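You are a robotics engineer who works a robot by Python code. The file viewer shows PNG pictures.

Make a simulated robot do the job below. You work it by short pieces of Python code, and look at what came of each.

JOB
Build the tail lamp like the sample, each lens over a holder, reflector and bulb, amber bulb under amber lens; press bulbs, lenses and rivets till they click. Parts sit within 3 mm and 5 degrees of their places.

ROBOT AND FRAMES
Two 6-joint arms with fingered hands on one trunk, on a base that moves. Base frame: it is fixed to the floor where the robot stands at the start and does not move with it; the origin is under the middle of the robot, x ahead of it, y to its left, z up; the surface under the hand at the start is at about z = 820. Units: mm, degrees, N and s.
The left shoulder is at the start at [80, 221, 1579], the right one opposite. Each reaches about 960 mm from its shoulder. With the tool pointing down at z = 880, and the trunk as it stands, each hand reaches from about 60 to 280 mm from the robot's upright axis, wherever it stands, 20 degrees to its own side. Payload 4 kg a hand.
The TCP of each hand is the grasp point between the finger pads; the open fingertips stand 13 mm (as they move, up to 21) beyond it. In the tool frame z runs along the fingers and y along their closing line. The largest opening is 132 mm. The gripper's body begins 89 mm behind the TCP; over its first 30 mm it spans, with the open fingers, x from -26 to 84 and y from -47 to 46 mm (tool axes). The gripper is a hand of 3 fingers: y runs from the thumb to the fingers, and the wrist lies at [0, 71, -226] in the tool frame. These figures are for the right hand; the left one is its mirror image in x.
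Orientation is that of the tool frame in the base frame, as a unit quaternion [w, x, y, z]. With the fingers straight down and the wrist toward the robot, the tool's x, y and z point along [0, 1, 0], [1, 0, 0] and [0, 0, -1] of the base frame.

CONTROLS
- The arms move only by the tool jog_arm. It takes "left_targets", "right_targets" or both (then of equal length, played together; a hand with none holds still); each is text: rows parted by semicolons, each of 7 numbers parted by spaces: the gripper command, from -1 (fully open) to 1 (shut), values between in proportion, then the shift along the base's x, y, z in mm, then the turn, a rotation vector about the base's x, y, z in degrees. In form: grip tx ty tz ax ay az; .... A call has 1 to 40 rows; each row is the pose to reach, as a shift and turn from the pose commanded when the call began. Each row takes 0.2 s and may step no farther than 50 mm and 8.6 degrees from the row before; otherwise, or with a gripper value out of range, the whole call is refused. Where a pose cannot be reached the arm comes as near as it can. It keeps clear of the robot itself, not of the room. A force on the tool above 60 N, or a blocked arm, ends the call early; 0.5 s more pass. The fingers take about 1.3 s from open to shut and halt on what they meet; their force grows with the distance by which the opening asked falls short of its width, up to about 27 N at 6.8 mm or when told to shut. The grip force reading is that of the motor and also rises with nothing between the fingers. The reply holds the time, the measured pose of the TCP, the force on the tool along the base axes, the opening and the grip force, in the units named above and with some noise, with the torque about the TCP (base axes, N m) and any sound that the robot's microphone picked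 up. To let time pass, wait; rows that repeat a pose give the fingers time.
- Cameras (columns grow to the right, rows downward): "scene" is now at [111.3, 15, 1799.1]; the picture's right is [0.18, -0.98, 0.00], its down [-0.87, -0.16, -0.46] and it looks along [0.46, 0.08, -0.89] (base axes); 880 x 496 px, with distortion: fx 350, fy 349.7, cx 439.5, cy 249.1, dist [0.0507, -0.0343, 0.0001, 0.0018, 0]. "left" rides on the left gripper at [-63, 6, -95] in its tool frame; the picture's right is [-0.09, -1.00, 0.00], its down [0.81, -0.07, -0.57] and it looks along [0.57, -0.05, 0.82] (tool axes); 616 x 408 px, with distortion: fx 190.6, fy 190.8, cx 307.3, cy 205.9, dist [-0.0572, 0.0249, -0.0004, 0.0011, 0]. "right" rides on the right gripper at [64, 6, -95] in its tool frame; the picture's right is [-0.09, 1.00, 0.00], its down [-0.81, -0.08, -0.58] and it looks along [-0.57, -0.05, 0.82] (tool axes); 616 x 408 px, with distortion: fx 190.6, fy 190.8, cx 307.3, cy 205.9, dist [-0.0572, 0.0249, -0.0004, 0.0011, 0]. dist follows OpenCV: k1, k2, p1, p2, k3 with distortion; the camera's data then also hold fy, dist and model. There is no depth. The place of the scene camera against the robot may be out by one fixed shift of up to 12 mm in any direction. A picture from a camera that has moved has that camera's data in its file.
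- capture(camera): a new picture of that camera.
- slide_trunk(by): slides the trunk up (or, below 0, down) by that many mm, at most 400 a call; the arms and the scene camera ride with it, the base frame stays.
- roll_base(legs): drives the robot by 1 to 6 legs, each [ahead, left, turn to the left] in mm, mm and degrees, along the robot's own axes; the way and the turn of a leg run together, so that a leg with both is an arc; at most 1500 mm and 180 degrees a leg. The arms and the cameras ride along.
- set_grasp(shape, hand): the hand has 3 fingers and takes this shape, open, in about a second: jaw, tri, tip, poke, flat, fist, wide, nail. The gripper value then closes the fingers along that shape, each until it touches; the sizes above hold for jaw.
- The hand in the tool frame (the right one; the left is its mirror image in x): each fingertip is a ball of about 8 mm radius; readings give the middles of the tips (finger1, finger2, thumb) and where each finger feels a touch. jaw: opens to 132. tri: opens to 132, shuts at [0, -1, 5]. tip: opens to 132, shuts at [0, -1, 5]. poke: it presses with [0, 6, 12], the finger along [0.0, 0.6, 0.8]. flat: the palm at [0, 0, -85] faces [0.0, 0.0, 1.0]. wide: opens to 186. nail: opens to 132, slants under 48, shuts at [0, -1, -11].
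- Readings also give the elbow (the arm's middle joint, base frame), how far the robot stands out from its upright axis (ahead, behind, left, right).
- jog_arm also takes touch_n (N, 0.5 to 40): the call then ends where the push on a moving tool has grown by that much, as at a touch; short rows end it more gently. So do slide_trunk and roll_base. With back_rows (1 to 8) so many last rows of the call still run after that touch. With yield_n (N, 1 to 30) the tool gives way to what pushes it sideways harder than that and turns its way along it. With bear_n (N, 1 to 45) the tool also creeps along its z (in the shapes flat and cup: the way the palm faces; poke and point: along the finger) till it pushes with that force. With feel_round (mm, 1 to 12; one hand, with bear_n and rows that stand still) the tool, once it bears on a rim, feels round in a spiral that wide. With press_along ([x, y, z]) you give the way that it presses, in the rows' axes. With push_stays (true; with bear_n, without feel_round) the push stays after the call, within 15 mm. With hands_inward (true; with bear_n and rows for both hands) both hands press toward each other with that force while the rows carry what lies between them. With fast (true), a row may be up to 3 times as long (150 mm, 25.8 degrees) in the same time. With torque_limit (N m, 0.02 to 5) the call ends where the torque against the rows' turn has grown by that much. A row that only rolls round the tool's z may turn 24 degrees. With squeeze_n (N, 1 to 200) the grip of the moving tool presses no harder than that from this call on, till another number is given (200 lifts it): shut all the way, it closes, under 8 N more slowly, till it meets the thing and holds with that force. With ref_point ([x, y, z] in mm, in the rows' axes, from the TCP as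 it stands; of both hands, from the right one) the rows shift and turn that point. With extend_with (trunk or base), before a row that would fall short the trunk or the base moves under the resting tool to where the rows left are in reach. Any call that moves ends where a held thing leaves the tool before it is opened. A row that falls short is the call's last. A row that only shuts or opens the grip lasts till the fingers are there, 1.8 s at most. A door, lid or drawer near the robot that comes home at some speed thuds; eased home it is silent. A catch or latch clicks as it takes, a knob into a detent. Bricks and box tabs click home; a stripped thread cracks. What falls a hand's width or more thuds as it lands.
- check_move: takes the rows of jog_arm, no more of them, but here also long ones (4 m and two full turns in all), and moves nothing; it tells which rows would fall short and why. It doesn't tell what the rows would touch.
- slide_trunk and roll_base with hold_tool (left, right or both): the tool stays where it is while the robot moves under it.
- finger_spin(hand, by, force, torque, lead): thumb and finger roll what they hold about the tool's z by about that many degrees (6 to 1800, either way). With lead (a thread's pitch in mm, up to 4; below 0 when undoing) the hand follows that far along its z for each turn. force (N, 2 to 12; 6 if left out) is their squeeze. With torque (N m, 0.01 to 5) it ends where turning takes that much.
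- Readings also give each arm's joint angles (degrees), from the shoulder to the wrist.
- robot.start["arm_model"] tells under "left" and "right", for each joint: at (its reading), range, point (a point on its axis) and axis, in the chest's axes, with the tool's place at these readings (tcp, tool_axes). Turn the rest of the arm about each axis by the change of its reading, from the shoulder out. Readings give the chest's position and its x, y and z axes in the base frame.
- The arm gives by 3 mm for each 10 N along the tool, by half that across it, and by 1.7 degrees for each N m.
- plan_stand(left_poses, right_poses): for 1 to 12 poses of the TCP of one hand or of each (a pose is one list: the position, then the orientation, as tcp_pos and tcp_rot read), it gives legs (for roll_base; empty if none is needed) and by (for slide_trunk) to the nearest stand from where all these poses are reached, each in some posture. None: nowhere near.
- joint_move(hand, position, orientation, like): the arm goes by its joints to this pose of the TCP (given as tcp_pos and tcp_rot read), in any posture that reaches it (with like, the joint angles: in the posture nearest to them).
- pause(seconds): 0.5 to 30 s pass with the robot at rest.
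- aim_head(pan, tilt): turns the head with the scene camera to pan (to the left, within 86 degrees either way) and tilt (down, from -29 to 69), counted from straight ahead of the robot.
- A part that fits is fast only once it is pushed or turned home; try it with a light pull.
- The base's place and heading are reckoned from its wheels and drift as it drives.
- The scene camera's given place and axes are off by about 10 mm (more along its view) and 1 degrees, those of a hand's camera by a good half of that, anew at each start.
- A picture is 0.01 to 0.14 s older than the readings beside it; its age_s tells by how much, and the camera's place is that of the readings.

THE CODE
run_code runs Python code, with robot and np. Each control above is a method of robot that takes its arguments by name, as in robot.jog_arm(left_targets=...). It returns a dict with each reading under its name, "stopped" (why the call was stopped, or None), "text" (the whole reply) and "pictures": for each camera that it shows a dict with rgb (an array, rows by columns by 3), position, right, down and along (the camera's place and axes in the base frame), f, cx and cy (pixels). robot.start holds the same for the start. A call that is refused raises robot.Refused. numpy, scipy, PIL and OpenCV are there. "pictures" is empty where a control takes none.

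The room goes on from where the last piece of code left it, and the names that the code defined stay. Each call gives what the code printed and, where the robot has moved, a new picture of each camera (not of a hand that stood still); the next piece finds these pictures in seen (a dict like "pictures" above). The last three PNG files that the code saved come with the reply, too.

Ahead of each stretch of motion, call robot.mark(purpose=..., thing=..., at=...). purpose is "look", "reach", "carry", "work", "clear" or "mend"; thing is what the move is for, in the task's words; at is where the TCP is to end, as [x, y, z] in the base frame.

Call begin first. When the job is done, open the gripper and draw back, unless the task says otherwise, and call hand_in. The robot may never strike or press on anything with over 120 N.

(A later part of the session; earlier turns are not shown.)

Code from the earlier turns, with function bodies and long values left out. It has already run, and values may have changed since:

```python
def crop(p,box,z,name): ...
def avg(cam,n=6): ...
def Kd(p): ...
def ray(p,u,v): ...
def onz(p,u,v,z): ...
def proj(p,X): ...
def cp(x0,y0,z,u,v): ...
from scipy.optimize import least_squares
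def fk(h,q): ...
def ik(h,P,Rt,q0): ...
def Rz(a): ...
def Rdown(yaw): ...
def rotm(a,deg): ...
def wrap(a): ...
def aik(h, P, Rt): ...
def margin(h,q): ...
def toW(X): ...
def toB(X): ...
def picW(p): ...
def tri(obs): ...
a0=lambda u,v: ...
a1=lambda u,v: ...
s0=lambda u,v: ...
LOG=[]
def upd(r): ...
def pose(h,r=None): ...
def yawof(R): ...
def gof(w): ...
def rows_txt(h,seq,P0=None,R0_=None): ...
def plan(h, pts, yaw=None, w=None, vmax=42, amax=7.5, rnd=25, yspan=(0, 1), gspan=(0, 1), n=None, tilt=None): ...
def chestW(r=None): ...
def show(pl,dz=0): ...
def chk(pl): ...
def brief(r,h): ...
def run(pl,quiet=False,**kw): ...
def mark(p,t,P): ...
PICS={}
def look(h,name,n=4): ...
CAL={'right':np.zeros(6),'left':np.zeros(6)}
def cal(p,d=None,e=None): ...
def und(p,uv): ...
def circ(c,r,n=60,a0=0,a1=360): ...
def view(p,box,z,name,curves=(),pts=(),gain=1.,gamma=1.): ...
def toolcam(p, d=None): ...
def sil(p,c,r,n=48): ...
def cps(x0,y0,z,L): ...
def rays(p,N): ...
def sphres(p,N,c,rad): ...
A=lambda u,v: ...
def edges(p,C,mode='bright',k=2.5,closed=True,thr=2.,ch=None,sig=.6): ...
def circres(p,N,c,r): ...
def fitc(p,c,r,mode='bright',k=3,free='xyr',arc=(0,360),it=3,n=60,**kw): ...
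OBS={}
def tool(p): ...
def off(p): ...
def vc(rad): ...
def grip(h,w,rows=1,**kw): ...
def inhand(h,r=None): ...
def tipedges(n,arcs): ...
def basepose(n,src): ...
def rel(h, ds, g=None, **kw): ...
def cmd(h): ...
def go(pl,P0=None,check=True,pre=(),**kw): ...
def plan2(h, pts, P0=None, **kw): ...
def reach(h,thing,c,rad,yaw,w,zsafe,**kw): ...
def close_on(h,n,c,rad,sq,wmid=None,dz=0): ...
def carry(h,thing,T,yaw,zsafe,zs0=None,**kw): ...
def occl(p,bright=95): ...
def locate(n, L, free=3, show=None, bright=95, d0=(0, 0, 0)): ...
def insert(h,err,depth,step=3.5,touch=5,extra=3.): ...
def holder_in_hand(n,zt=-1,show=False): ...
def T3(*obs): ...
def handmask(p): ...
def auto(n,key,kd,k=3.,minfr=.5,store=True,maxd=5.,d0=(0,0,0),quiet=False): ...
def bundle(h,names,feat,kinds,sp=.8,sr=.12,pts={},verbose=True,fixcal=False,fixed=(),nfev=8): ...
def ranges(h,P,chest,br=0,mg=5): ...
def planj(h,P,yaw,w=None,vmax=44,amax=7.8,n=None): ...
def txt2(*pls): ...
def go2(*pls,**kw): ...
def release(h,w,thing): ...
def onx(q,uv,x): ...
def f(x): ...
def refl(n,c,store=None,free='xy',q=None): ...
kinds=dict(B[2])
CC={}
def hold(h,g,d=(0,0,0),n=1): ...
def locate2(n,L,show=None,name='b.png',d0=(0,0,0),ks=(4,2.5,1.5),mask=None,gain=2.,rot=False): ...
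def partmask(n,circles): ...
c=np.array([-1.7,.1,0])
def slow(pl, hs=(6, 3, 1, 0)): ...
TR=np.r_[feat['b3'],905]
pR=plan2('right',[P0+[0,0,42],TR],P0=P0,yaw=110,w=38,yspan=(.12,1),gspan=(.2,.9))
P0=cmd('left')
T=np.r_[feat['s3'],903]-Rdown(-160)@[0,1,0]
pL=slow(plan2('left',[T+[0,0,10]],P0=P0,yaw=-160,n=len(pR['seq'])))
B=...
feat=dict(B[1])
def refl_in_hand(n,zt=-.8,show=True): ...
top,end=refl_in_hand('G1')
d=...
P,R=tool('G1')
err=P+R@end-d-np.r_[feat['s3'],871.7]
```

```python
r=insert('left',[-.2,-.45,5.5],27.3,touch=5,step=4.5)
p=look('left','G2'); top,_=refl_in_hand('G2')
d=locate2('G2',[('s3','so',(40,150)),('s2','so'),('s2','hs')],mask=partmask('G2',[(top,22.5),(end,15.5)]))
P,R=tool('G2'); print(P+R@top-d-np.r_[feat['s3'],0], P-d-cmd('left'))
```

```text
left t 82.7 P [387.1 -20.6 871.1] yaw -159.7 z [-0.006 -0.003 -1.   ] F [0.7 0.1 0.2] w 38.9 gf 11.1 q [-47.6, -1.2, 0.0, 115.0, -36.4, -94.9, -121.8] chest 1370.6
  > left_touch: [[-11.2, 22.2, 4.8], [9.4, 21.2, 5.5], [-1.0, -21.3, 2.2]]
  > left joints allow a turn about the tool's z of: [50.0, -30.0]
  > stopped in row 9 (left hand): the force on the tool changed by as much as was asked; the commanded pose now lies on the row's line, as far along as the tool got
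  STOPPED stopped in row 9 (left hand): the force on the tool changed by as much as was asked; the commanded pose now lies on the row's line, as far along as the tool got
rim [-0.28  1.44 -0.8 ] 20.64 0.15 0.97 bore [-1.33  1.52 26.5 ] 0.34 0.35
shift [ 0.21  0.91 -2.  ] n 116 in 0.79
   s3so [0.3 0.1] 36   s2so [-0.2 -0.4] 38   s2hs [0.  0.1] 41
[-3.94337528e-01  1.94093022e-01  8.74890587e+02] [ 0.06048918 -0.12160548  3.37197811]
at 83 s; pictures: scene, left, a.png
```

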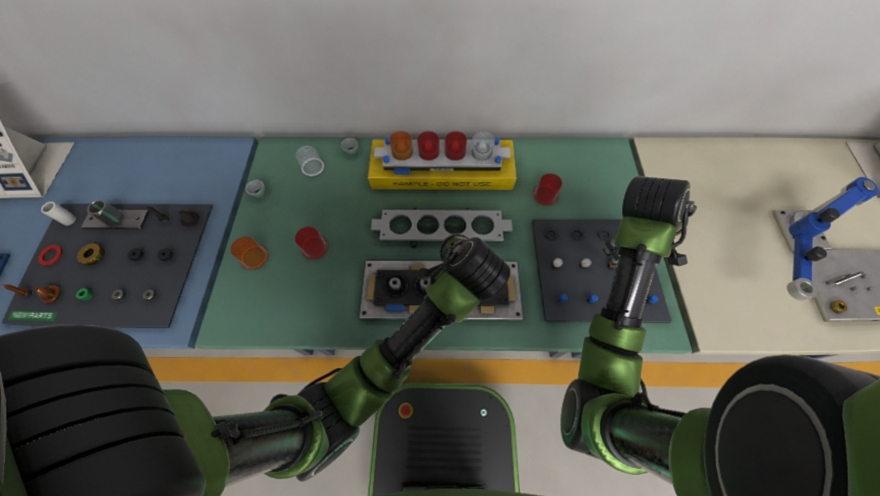

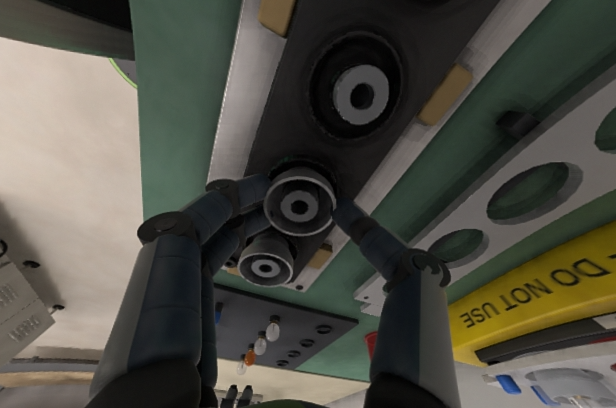

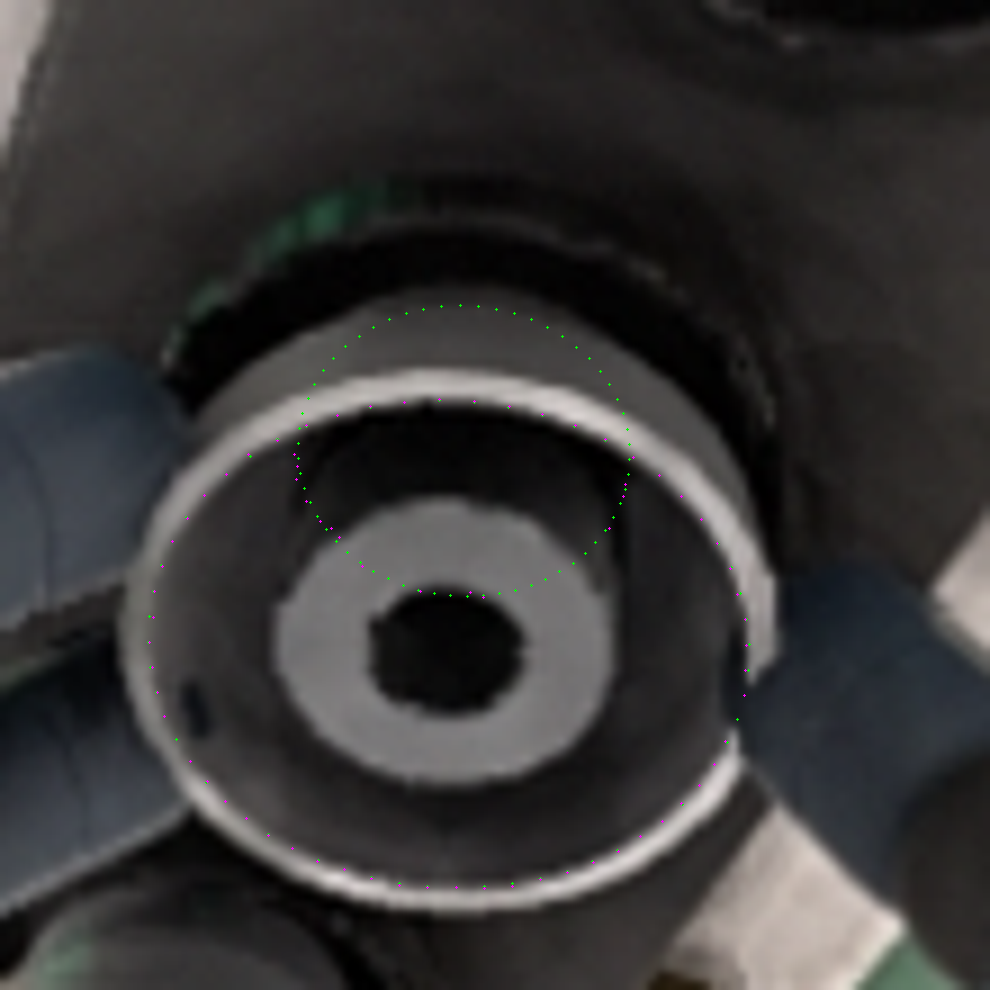

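```python
release('left',58,'reflector')
r=reach('left','reflector',[*(feat['f2']+[0,2]),848],21.5,-128,64,915)
look('left','H1'); c=refl('H1',np.r_[feat['f2']+[0,3],849]); P,R=tool('H1'); print(P.round(1),cmd('left'),R.T@(c-P))
```

```text
left t 83.9 P [386.9 -20.4 871. ] yaw -159.7 z [-0.004 -0.001 -1.   ] F [0.  1.1 0.3] w 57.2 gf 0.1 q [-47.6, -1.3, 0.0, 115.0, -36.4, -94.8, -121.7] chest 1370.6
  > left_mean force: [-0.03, 0.01, 0.5]
  > right_mean force: [0.18, -0.07, 0.18]
  > left joints allow a turn about the tool's z of: [50.0, -30.0]
left t 88.5 P [651.3 503.1 847.3] yaw -128.2 z [ 0.005  0.004 -1.   ] F [-0.5  0.7  0.2] w 63.0 gf 0.0 q [23.1, 31.2, 0.0, 66.0, -20.4, -61.8, -147.5] chest 1370.9
  > left joints allow a turn about the tool's z of: [20.0, -80.0]
H1 [648.92 504.28 849.  ] 0.18 0.75 inner [649.47 504.48 849.  ] 20.32 0.13 1.0
[650.4 503.8 846.6] [650.16807446 500.93661841 847.82762764] [-1.11564137  0.00580632 -2.44168881]
at 89 s; pictures: scene, left
```

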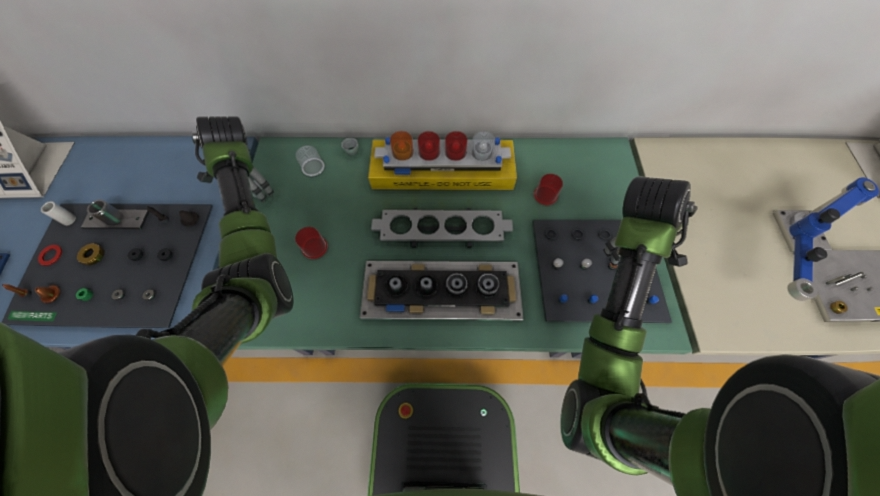

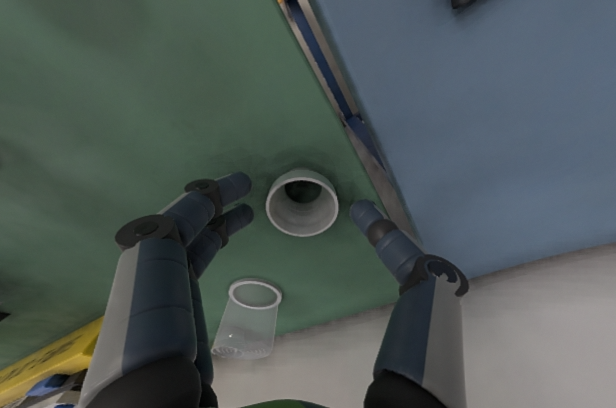

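```python
rel('left',[[0,0,0]],g=1.,squeeze_n=11)
def carry(h,thing,T,yaw,zsafe,zs0=None,via=(),hs=(6,3,1,0),**kw):
    P0=cmd(h); T=np.array(T,float); pts=[[P0[0],P0[1],zs0 or zsafe]]+list(via)
    if zsafe>T[2]+hs[0]+6: pts.append([T[0],T[1],zsafe])
    pl=slow(plan2(h,pts+[T+[0,0,hs[0]+4]],P0=P0,yaw=yaw,yspan=(.08,.92),**kw),hs)
    mark('carry',thing,T); return go(pl)
r=carry('left','reflector',np.r_[feat['s2']+[.2,.5],902]-Rdown(-150)@[0,1.2,0],-150,912,zs0=930)
look('left','H2'); top,end=refl_in_hand('H2')
d=locate2('H2',[('s2','so',(30,180)),('s1','so'),('s1','hs')],show=(230,20,440,270),mask=partmask('H2',[(top,22.5),(end,15.5)]),d0=(0,0,-2))
P,R=tool('H2'); err=P+R@end-d-np.r_[feat['s2'],871.7]; print('err',err,'true-cmd',P-d-cmd('left'))
```

```text
left t 90.0 P [651.2 501.6 848.7] yaw -128.2 z [ 0.005  0.004 -1.   ] F [0.7 0.1 0. ] w 39.0 gf 7.5 q [23.0, 31.1, 0.0, 66.2, -20.4, -62.0, -147.4] chest 1370.9
  > left_mean force: [-0.16, 0.09, 0.11]
  > left_touch: [[-9.0, 21.7, 5.1], [7.5, 20.7, 5.3], [1.3, -21.5, 4.7]]
  > right_mean force: [-0.06, 0.22, -0.06]
  > left joints allow a turn about the tool's z of: [20.0, -80.0]
left t 94.9 P [386.6  47.9 901.6] yaw -150.0 z [-0.006 -0.    -1.   ] F [ 0.2  0.4 -1. ] w 38.0 gf 10.6 q [-40.3, -5.0, 0.0, 124.2, -37.9, -100.7, -123.4] chest 1372.1
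  > left_touch: [[-8.7, 22.2, 5.1], [8.4, 21.4, 5.4], [-1.0, -21.3, 3.7]]
  > left joints allow a turn about the tool's z of: [50.0, -20.0]
rim [-0.6   1.47 -0.8 ] 20.73 0.25 0.8 bore [ 0.23  1.16 26.5 ] 0.13 1.0
shift [-1.91  1.43 -3.7 ] n 127 in 0.76
   s2so [0.6 0. ] 37   s1so [ 0.6 -0.3] 41   s1hs [-0.1  0.1] 48
err [0.04441214 0.13602807 4.87643359] true-cmd [-0.07067134 -0.66816921  1.28360962]
at 95 s; pictures: scene, left, a.png, b.png
```

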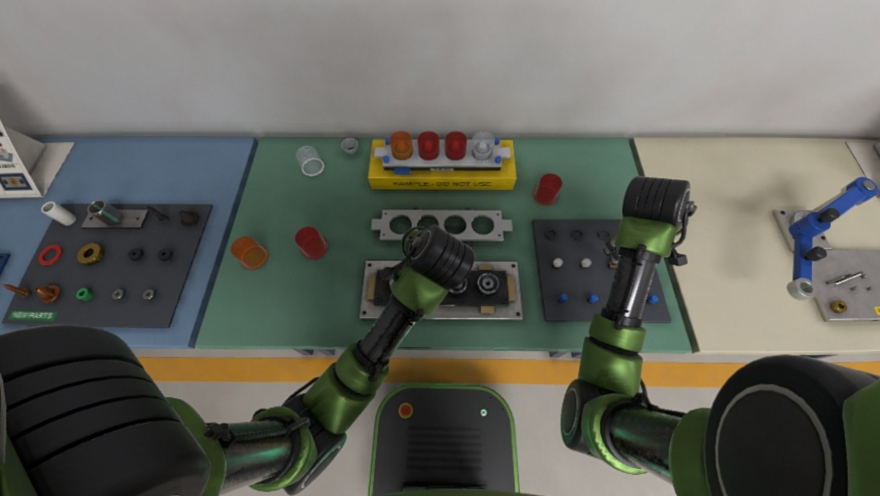

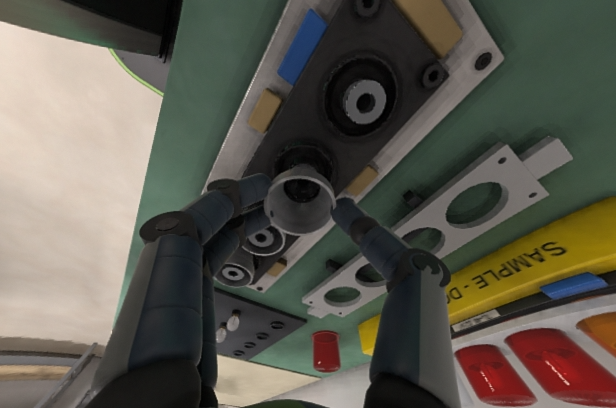

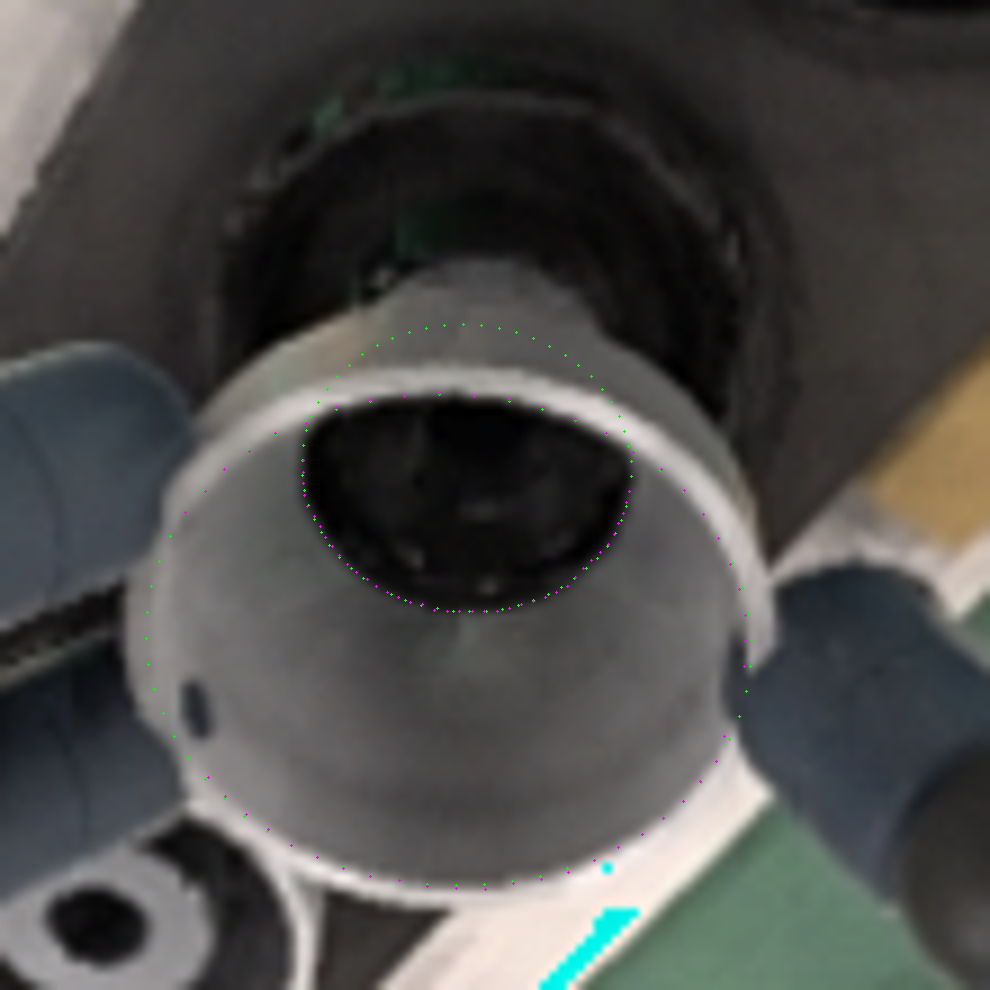

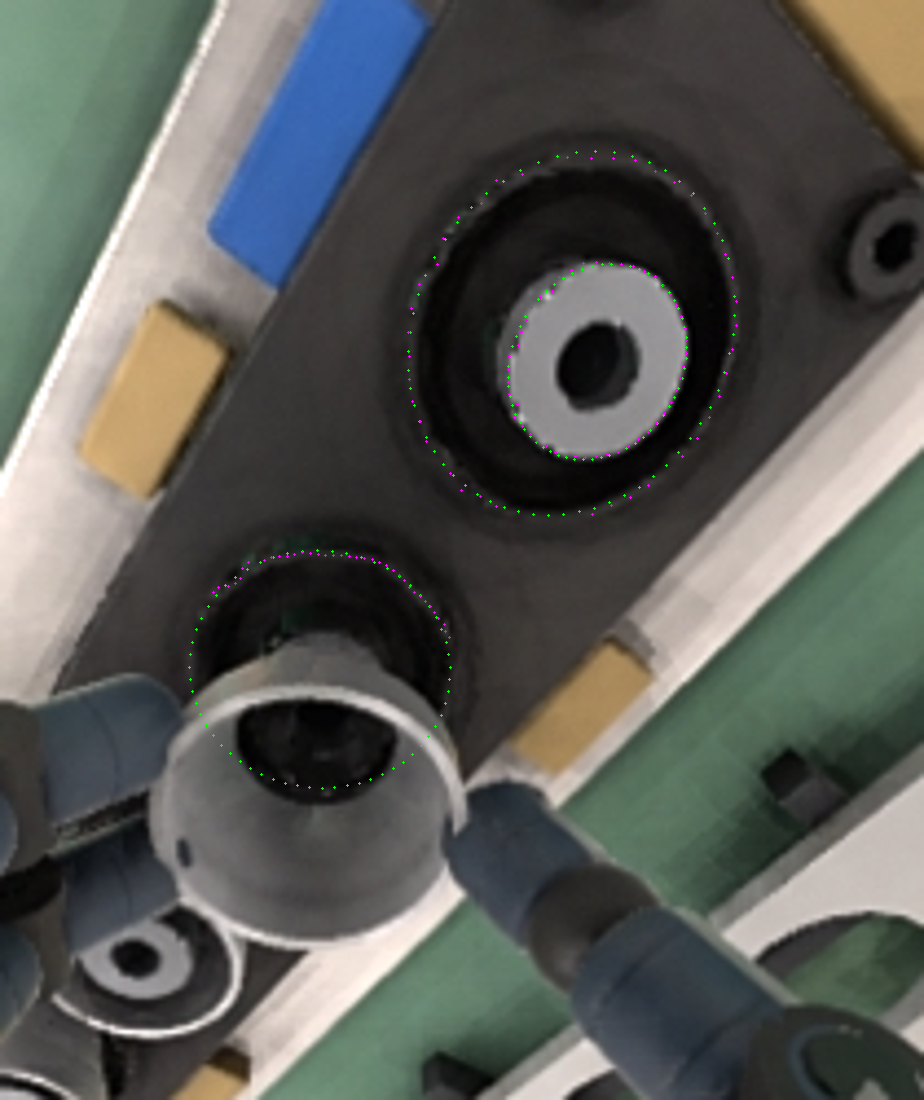

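```python
r=insert('left',[-.4,.1,3.5],27.3,touch=5,step=4.5)
p=look('left','H3'); top,_=refl_in_hand('H3')
for n in ['E1','F1l','E0']:
    print(n,onz(cal(n),*proj(cal(n),np.r_[feat['f3'],849])[0],849).round(1)); 
c=refl('F1l',np.r_[feat['f3'],849])
P0=cmd('left')
for yaw in (-150,-158):
    T=np.r_[feat['f3']+[0,3],848]; pl=plan2('left',[[P0[0],P0[1],915],[T[0],T[1],915],T],P0=P0,yaw=yaw,w=60,yspan=(.08,.88)); print(yaw,robot.check_move(**txt2(pl))['text'], aik('left',T-[3,0,1370],Rdown(yaw))[0].round())
```

```text
left t 96.9 P [387.8  49.7 882.8] yaw -150.0 z [-0.006 -0.    -1.   ] F [ 0.9 -0.6 -1.2] w 38.2 gf 11.0 q [-39.9, -6.2, 0.0, 122.2, -37.4, -97.9, -121.6] chest 1372.1
  > left_touch: [[-8.2, 22.4, 5.0], [8.0, 21.0, 5.4], [-0.1, -21.0, 3.4]]
  > left joints allow a turn about the tool's z of: [50.0, -20.0]
  > stopped in row 8 (left hand): the force on the tool changed by as much as was asked; the commanded pose now lies on the row's line, as far along as the tool got
  STOPPED stopped in row 8 (left hand): the force on the tool changed by as much as was asked; the commanded pose now lies on the row's line, as far along as the tool got
rim [-0.66  1.48 -0.8 ] 20.81 0.32 0.82 bore [ 0.99  1.22 26.5 ] 0.3 0.45
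E1 [798.7 276.  849. ]
F1l [798.7 276.  849. ]
E0 [798.7 276.  849. ]
F1l [802.32 275.99 849.  ] 0.22 0.95 inner [801.72 276.73 849.  ] 19.98 0.14 0.98
Traceback (most recent call last):
  File "code59", line 9, in <module>
    T=np.r_[feat['f3']+[0,3],848]; pl=plan2('left',[[P0[0],P0[1],915],[T[0],T[1],915],T],P0=P0,yaw=yaw,w=60,yspan=(.08,.88)); print(yaw,robot.check_move(**txt2(pl))['text'], aik('left',T-[3,0,1370],Rdown(yaw))[0].round())
                                                                                                                                                                              ~~~~~~~~~~~~~~~~~~~~~~~~~~~~~~~~~~~^^^
IndexError: list index out of range
at 97 s; pictures: scene, left, a.png
```

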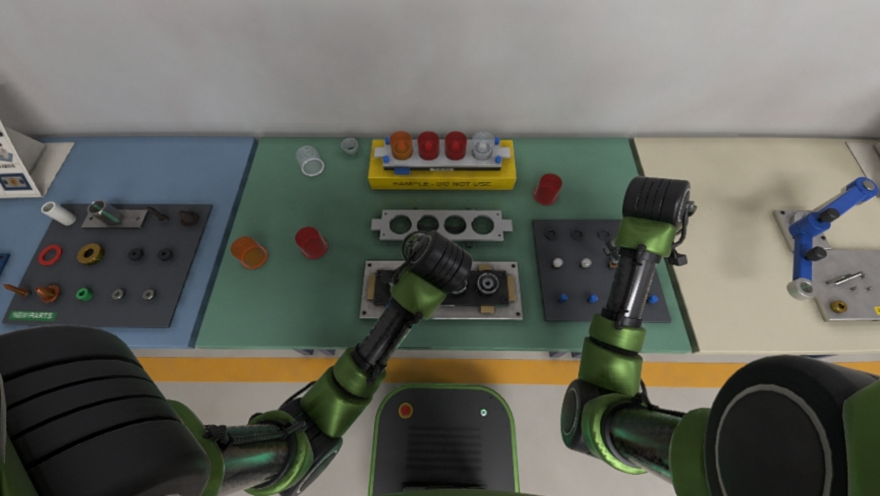

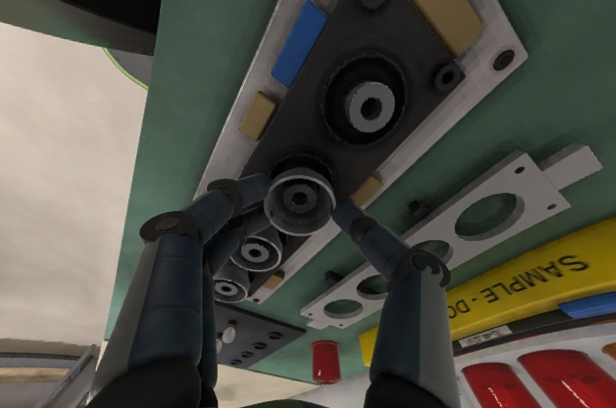

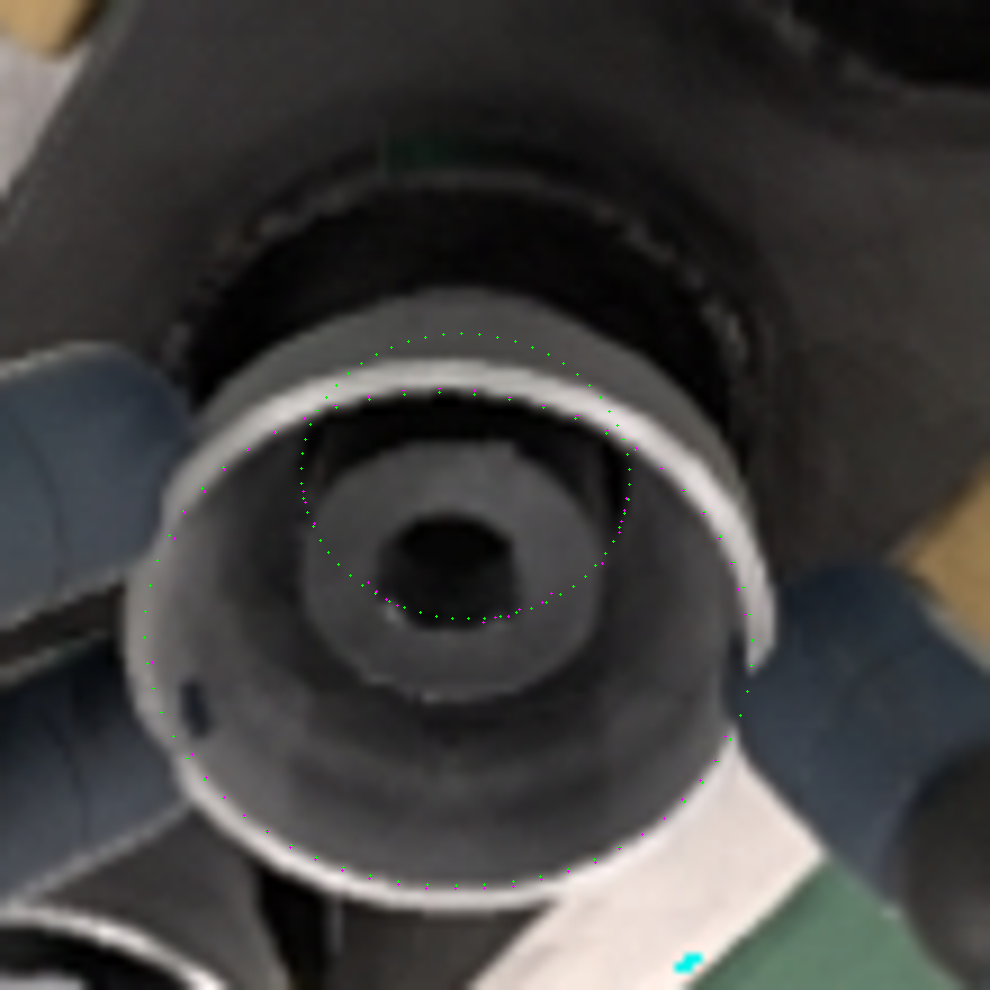

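```python
print(LOG[-1][-300:])
top,end=refl_in_hand('H2',show=False)
d=locate2('H3',[('s2','so',(50,180)),('s1','so'),('o3','bo'),('o4','bo')],show=(230,0,480,270),mask=partmask('H3',[(top,22.5),(end,15.5)]),d0=(0,0,-2))
P,R=tool('H3'); err=P+R@end-d-np.r_[feat['s2'],857.7]; print('err',err,'true-cmd',P-d-cmd('left'))
d2=locate2('H2',[('s2','so',(50,180)),('s1','so'),('o3','bo'),('o4','bo')],mask=partmask('H2',[(top,22.5),(end,15.5)]),d0=(-1,1,-3))
P,R=tool('H2'); print('H2 err',P+R@end-d2-np.r_[feat['s2'],857.7])
```

```text
ion: [94.7, -47.1, 1372.1]
chest axes: [[0.925, 0.3801, -0.0015], [-0.3801, 0.925, 0.0006], [0.0016, 0.0, 1.0]]
head pan, tilt: [0.1, 64.0]
stopped in row 8 (left hand): the force on the tool changed by as much as was asked; the commanded pose now lies on the row's line, as far along as the tool got
rim [-0.6   1.47 -0.8 ] 20.73 0.25 0.8 bore [ 0.23  1.16 26.5 ] 0.13 1.0
shift [ 0.53  0.28 -1.99] n 108 in 0.89
   s2so [0.2 0.1] 42   s1so [ 0.  -0.2] 41   o4bo [-0.1  0.2] 24
err [0.15595573 1.26646148 1.48862753] true-cmd [-0.69202512  0.85527186  1.87329775]
shift [-1.38  1.3  -3.65] n 118 in 0.85
   s2so [0.1 0.2] 40   s1so [ 0.1 -0.2] 43   o3bo [-0.1 -0. ] 10   o4bo [-0.1  0.2] 24
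H2 err [-0.48045214  0.2611119  18.82459977]
at 97 s; pictures: scene, b.png
```

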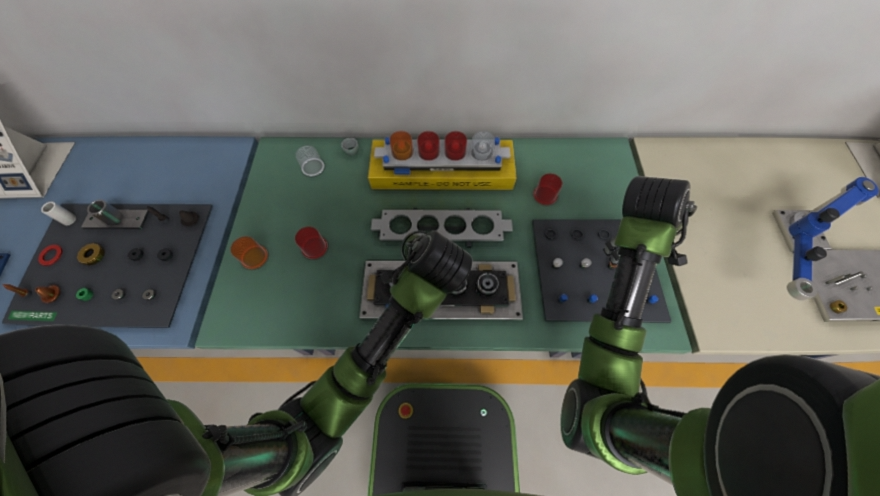

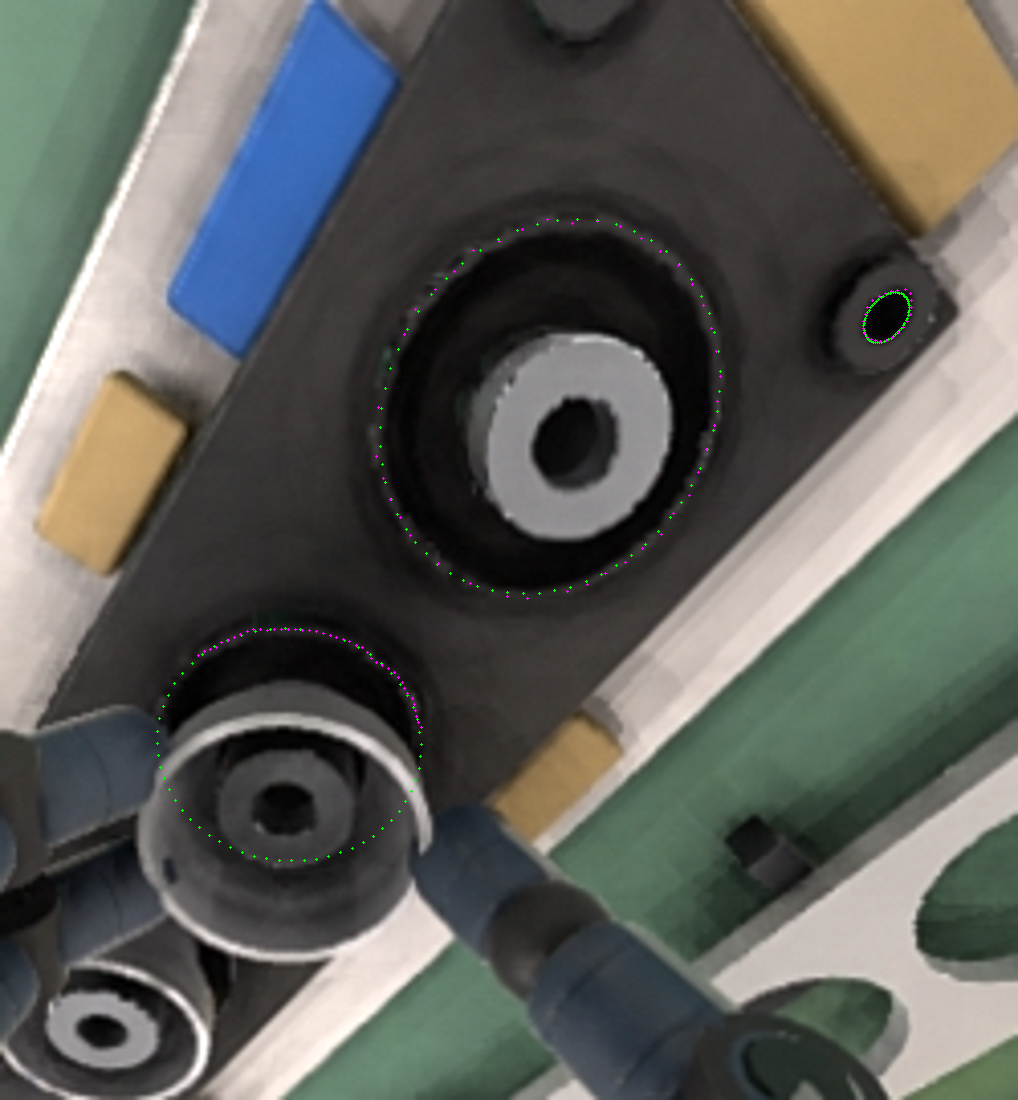

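```python
mark('carry','reflector',pose('left')[0]+[0,-1.3,-11])
r=rel('left',[[-.1,-.7,0],[-.15,-1.3,0],[-.15,-1.3,0],[-.15,-1.3,0],[-.15,-1.3,0],[-.15,-1.3,0]],bear_n=4)
p=look('left','H4'); top,_=refl_in_hand('H4')
d=locate2('H4',[('s2','so',(60,170)),('s1','so'),('o4','bo')],mask=partmask('H4',[(top,22.5),(end,15.5)]),d0=(0,0,-2))
P,R=tool('H4'); print('rim',P+R@top-d-np.r_[feat['s2'],0],'true-cmd',P-d-cmd('left'))
```

```text
left t 98.4 P [388.1  48.6 875.9] yaw -150.0 z [-0.006 -0.    -1.   ] F [-0.8 -0.   0. ] w 38.2 gf 11.0 q [-40.2, -6.5, 0.0, 121.0, -37.4, -96.9, -120.6] chest 1372.1
  > left_mean force: [-0.07, 0.19, -0.02]
  > left_touch: [[-8.7, 22.2, 4.7], [8.5, 20.5, 5.2], [-0.2, -21.1, 3.2]]
  > right_mean force: [-0.22, 0.13, 0.3]
  > left joints allow a turn about the tool's z of: [50.0, -30.0]
rim [-0.65  1.37 -0.8 ] 20.67 0.31 0.93 bore [ 0.16  1.15 26.5 ] 0.25 0.5
shift [ 0.9   1.2  -2.85] n 108 in 0.87
   s2so [-0.   0.2] 39   s1so [ 0.1 -0.3] 44   o4bo [0.  0.1] 24
rim [-6.72751012e-01  3.52650853e-01  8.78586470e+02] true-cmd [-0.46381135  0.08612516  2.89272829]
at 98 s; pictures: scene, left, a.png
```

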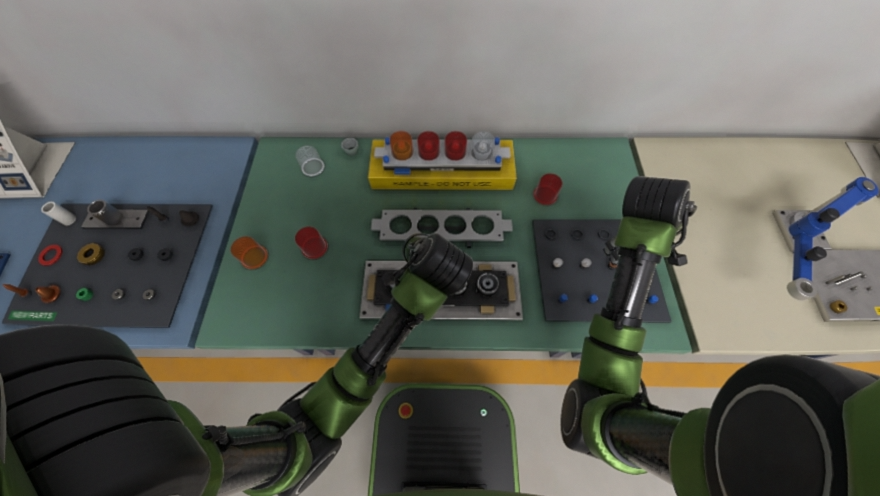

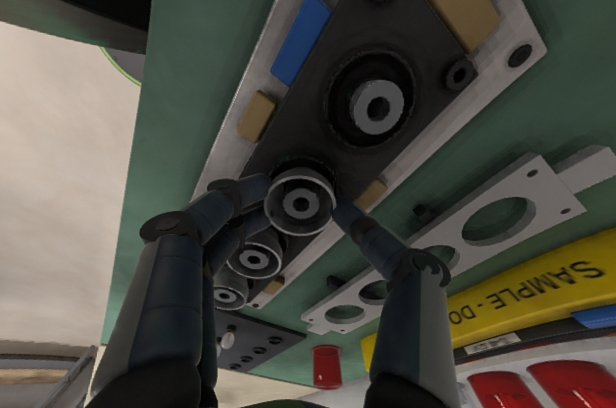

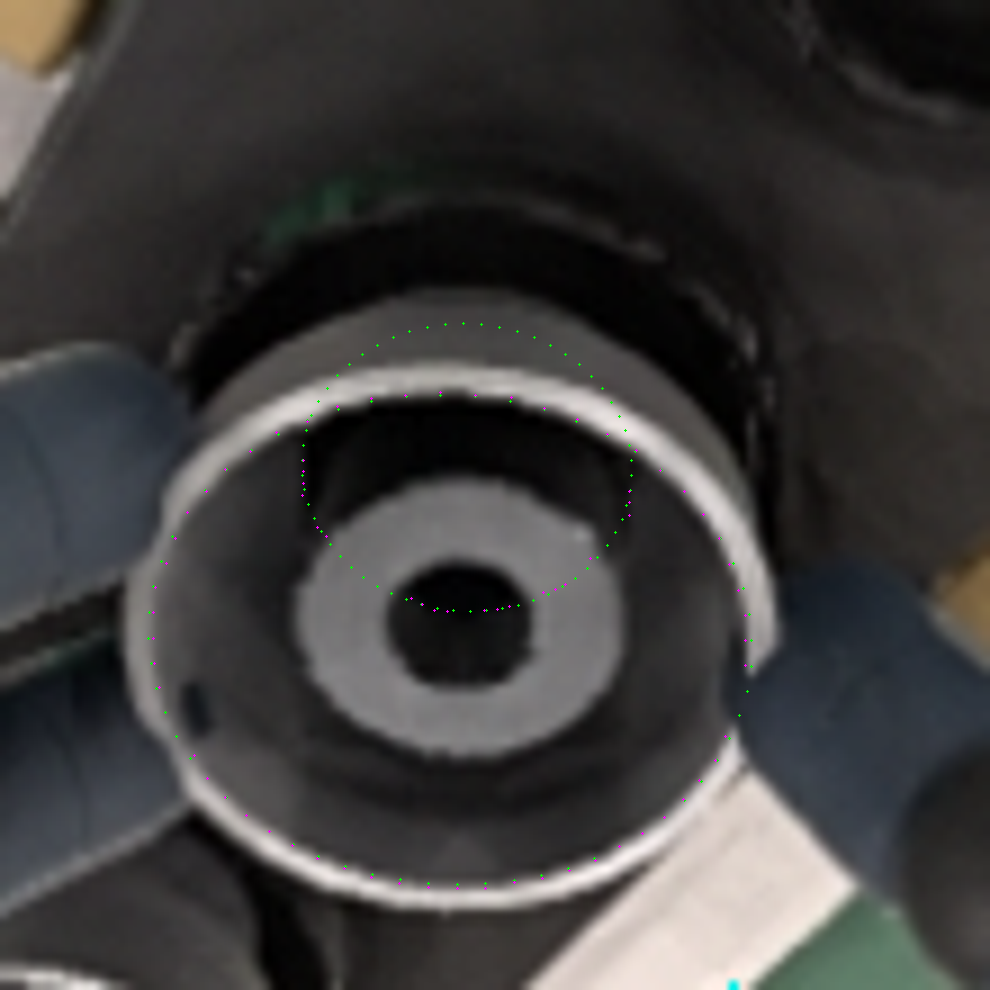

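```python
r=rel('left',[[0,0,-2.5],[0,0,-5],[0,0,-7],[0,0,-8.5]],touch_n=4)
p=look('left','H5')
def rev(c,prof,n=36): return [circ([c[0],c[1],z],r,n) for z,r in prof]
prof=[(836,7.5),(840,5),(846,8),(852,9.3),(858,7.5),(862,1)]
view(cal('A2'),(55,190,145,265),11,'a.png',rev(feat['b4'],prof),gain=1.8)
view(cal('A2'),(325,205,380,268),14,'b.png',rev(feat['b1'],prof),gain=1.8)
view(cal('G1'),(225,285,295,365),12,'c.png',gain=1.5)
```

```text
left t 99.8 P [387.   48.8 872.3] yaw -150.0 z [-0.006 -0.    -1.   ] F [0.4 0.3 0.1] w 38.2 gf 11.1 q [-40.2, -6.6, 0.0, 120.6, -37.3, -96.5, -120.2] chest 1372.1
  > left_touch: [[-8.2, 22.5, 4.1], [7.8, 21.3, 5.1], [0.3, -21.9, 3.2]]
  > left joints allow a turn about the tool's z of: [50.0, -30.0]
  > stopped in row 4 (left hand): the force on the tool changed by as much as was asked; the commanded pose now lies on the row's line, as far along as the tool got
  STOPPED stopped in row 4 (left hand): the force on the tool changed by as much as was asked; the commanded pose now lies on the row's line, as far along as the tool got
at 100 s; pictures: scene, left, a.png, b.png, c.png
```

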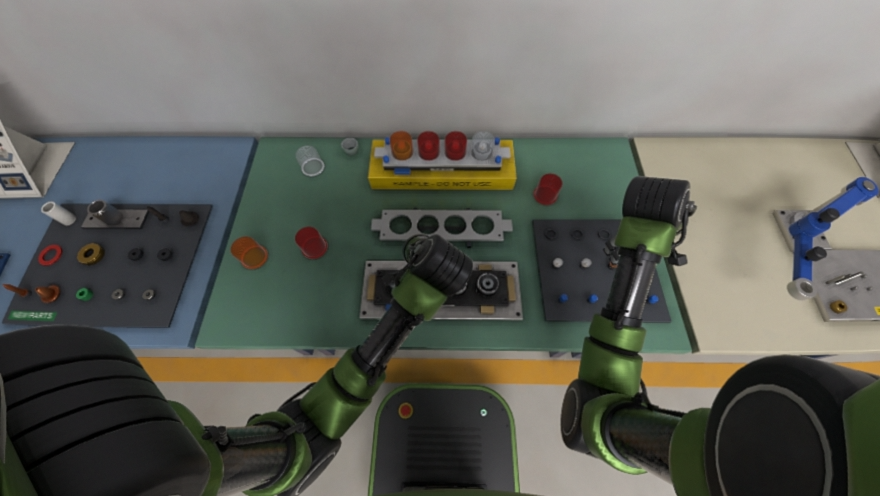

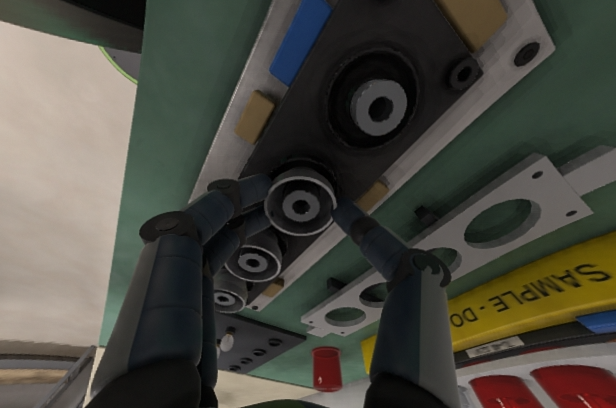

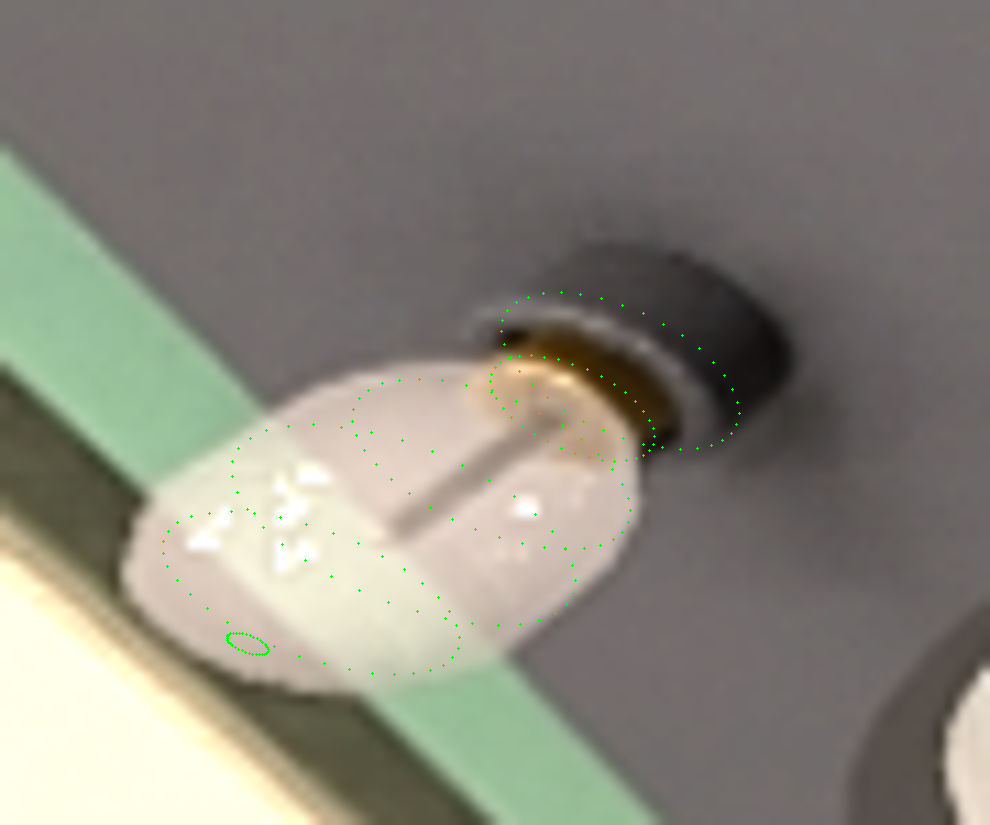

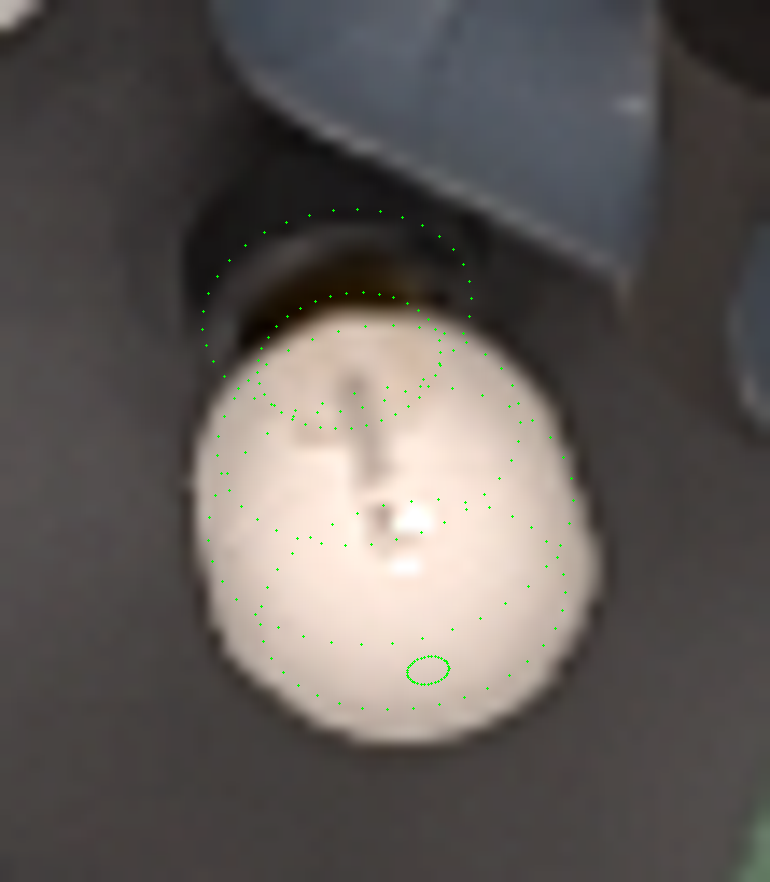

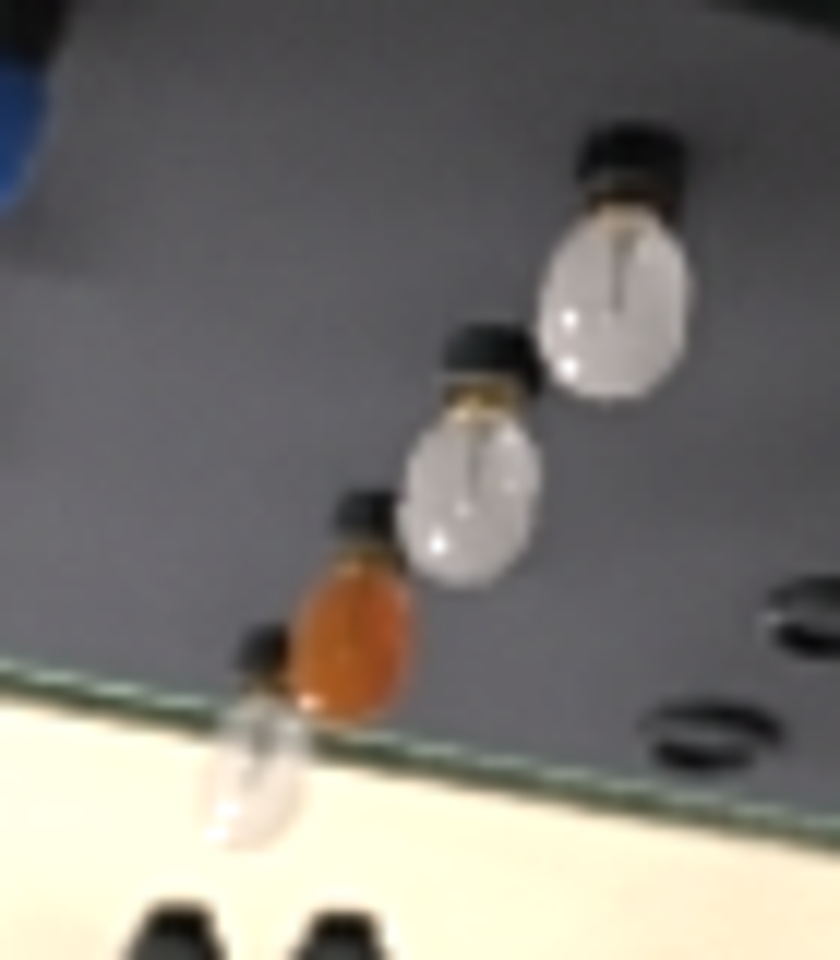

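```python
def ellsil(q,c,r,h,n=48):
    S=np.array([1,1,r/h]); qq=dict(q); qq['position']=q['position']*S
    return sil(qq,np.array(c)*S,r,n)/S
def ellres(q,N,c,r,h):
    S=np.array([1,1,r/h]); R=rays(q,N)*S; R/=np.linalg.norm(R,axis=1)[:,None]; v=(np.array(c)-q['position'])*S
    return (np.linalg.norm(np.cross(R,v),axis=1)-r)*190/np.linalg.norm(np.array(c)-q['position'])
def elledges(q,c,r,h,k,mask=None):
    uv=edges(q,ellsil(q,c,r,h),'bright',k,ch=[1,0,0],thr=6)
    if mask is not None: uv=uv[~mask[np.round(uv[:,1]).astype(int).clip(0,407),np.round(uv[:,0]).astype(int).clip(0,615)]]
    return uv
def fitell(q,c,r,h,mask=None,free='xy',ks=(4,2,1.5)):
    c=np.array(c,float); ii=['xyz'.index(a) for a in free]
    for k in ks:
        uv=elledges(q,c,r,h,k,mask)
        if len(uv)<10: return c,uv,9,0
        N=und(q,uv)
        def un(x): cc=c.copy(); cc[ii]=x; return cc
        o=least_squares(lambda x:ellres(q,N,un(x),r,h),c[ii],loss='cauchy',f_scale=.4); c=un(o.x)
    good=np.abs(o.fun)<.9
    return c,uv[good],round(float(np.std(o.fun[good])),2),round(good.sum()/48,2)
BO=[]
for n in ['R1','A1','A2','B1','C1','D1','G1r']:
    q=cal(n); m=handmask(q)
    for k in ['b1','b2','b3','b4']:
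        c=np.r_[feat[k],852]; C=c-q['position']
        if C@q['along']<30 or abs(C@q['right']/(C@q['along']))>1.6: continue
        u,v=proj(q,c)[0]
        if not(10<u<606 and 10<v<398) or m[int(v),int(u)]: continue
        c1,uv,e,fr=fitell(q,c,10,12,m); print(n,k,c1.round(1),e,fr)
        if fr>.6: BO.append((n,k,und(q,uv)))
ks=['b1','b2','b3','b4']; CQ={n:cal(n) for n,_,_ in BO}
o=least_squares(lambda x:np.concatenate([ellres(CQ[n],N,[*x[3+2*ks.index(k):5+2*ks.index(k)],x[0]],x[1],x[2]) for n,k,N in BO]),np.r_[852,10,12,np.ravel([feat[k] for k in ks])],loss='soft_l1',f_scale=.5)
print(o.x.round(2),np.std(o.fun))
BZ,BR,BH=o.x[:3]
for i,k in enumerate(ks): feat[k]=o.x[3+2*i:5+2*i].copy()
```

```text
R1 b1 [ 449.7 -252.8  852. ] 0.23 0.9
R1 b2 [ 450.2 -316.5  852. ] 0.21 0.98
R1 b4 [ 452.  -443.1  852. ] 0.14 1.0
A1 b1 [ 448.7 -254.   852. ] 0.17 0.5
A1 b3 [ 450.5 -382.   852. ] 0.17 1.0
A1 b4 [ 451.2 -446.   852. ] 0.14 1.0
A2 b1 [ 448.5 -254.   852. ] 0.2 0.56
A2 b4 [ 450.4 -445.   852. ] 0.22 0.94
B1 b1 [ 450.9 -253.5  852. ] 0.24 0.9
B1 b2 [ 451.3 -316.9  852. ] 0.22 0.85
C1 b2 [ 449.4 -317.8  852. ] 0.2 0.96
C1 b3 [ 450.5 -381.3  852. ] 0.24 0.83
C1 b4 [ 450.9 -445.   852. ] 0.25 0.94
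D1 b3 [ 451.  -381.6  852. ] 0.26 0.6
G1r b3 [ 451.1 -381.5  852. ] 0.22 0.92
G1r b4 [ 451.8 -445.5  852. ] 0.18 1.0
[ 851.59    9.84   12.09  450.72 -253.1   450.76 -316.84  450.65 -381.39
  451.08 -445.32] 0.5992898061466447
at 100 s; pictures: none, as the robot has not moved
```

```python
P0=cmd('left'); T=np.array([801.5,279,896.])
pl=plan2('left',[[P0[0],P0[1],920],[620,250,925],[T[0]-10,T[1],918],T],P0=P0,yaw=-150,w=60,yspan=(.08,.88))
t=robot.check_move(**txt2(pl))['text']; print(t,aik('left',T-[3,0,1372],Rdown(-150))[0].round())
if 'every row' in t:
    release('left',58,'reflector')
    P0=cmd('left'); pl=plan2('left',[[P0[0],P0[1],920],[620,250,925],[T[0]-10,T[1],918],T],P0=P0,yaw=-150,w=60,yspan=(.08,.88))
    mark('reach','reflector',T); r=go(pl)
    look('left','I1'); c=refl('I1',[801,279,847.5]); P,R=tool('I1'); print(P.round(1),cmd('left'),R.T@(c-P))
    look('right','I1r'); c1,uv,e,fr=fitell(cal('I1r'),np.r_[feat['b3'],BZ],BR,BH); P,R=tool('I1r'); print(c1,P,R.T@(c1-P))
```

```text
every row is in reach
left fingertips at the last pose, as now bent (base frame): [[704.0, 500.0, 891.0], [724.0, 486.0, 891.0], [747.0, 535.0, 893.0]] [   2.   53.    0.   33.  -22.  -52. -144.]
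left t 101.0 P [386.8  48.9 872.1] yaw -150.0 z [-0.006 -0.    -1.   ] F [-0.8 -0.6 -0.1] w 57.6 gf 0.2 q [-40.2, -6.7, 0.0, 120.6, -37.3, -96.4, -120.2] chest 1372.1
  > left_mean force: [-0.01, -0.22, 0.24]
  > right_mean force: [0.03, 0.17, 0.34]
  > left joints allow a turn about the tool's z of: [50.0, -30.0]
left t 104.8 P [801.8 279.4 894.8] yaw -150.0 z [ 0.006 -0.002 -1.   ] F [-0.2 -0.9  0.5] w 58.9 gf 0.1 q [2.0, 51.2, 0.0, 38.1, -21.6, -54.3, -144.8] chest 1369.9
  > left joints allow a turn about the tool's z of: [20.0, -20.0]
I1 [799.79 276.66 847.5 ] 0.26 0.98 inner [800.17 276.48 847.5 ] 20.56 0.11 1.0
[800.2 279.9 894.8] [801.02421205 279.03115051 896.28730011] [ 2.6383114   1.91616971 47.26486135]
[ 451.15523603 -381.51280085  851.59129441] [ 451.28999352 -380.7476554   906.08817112] [ 0.28205089 -0.57271803 54.49867539]
at 105 s; pictures: scene, left
```

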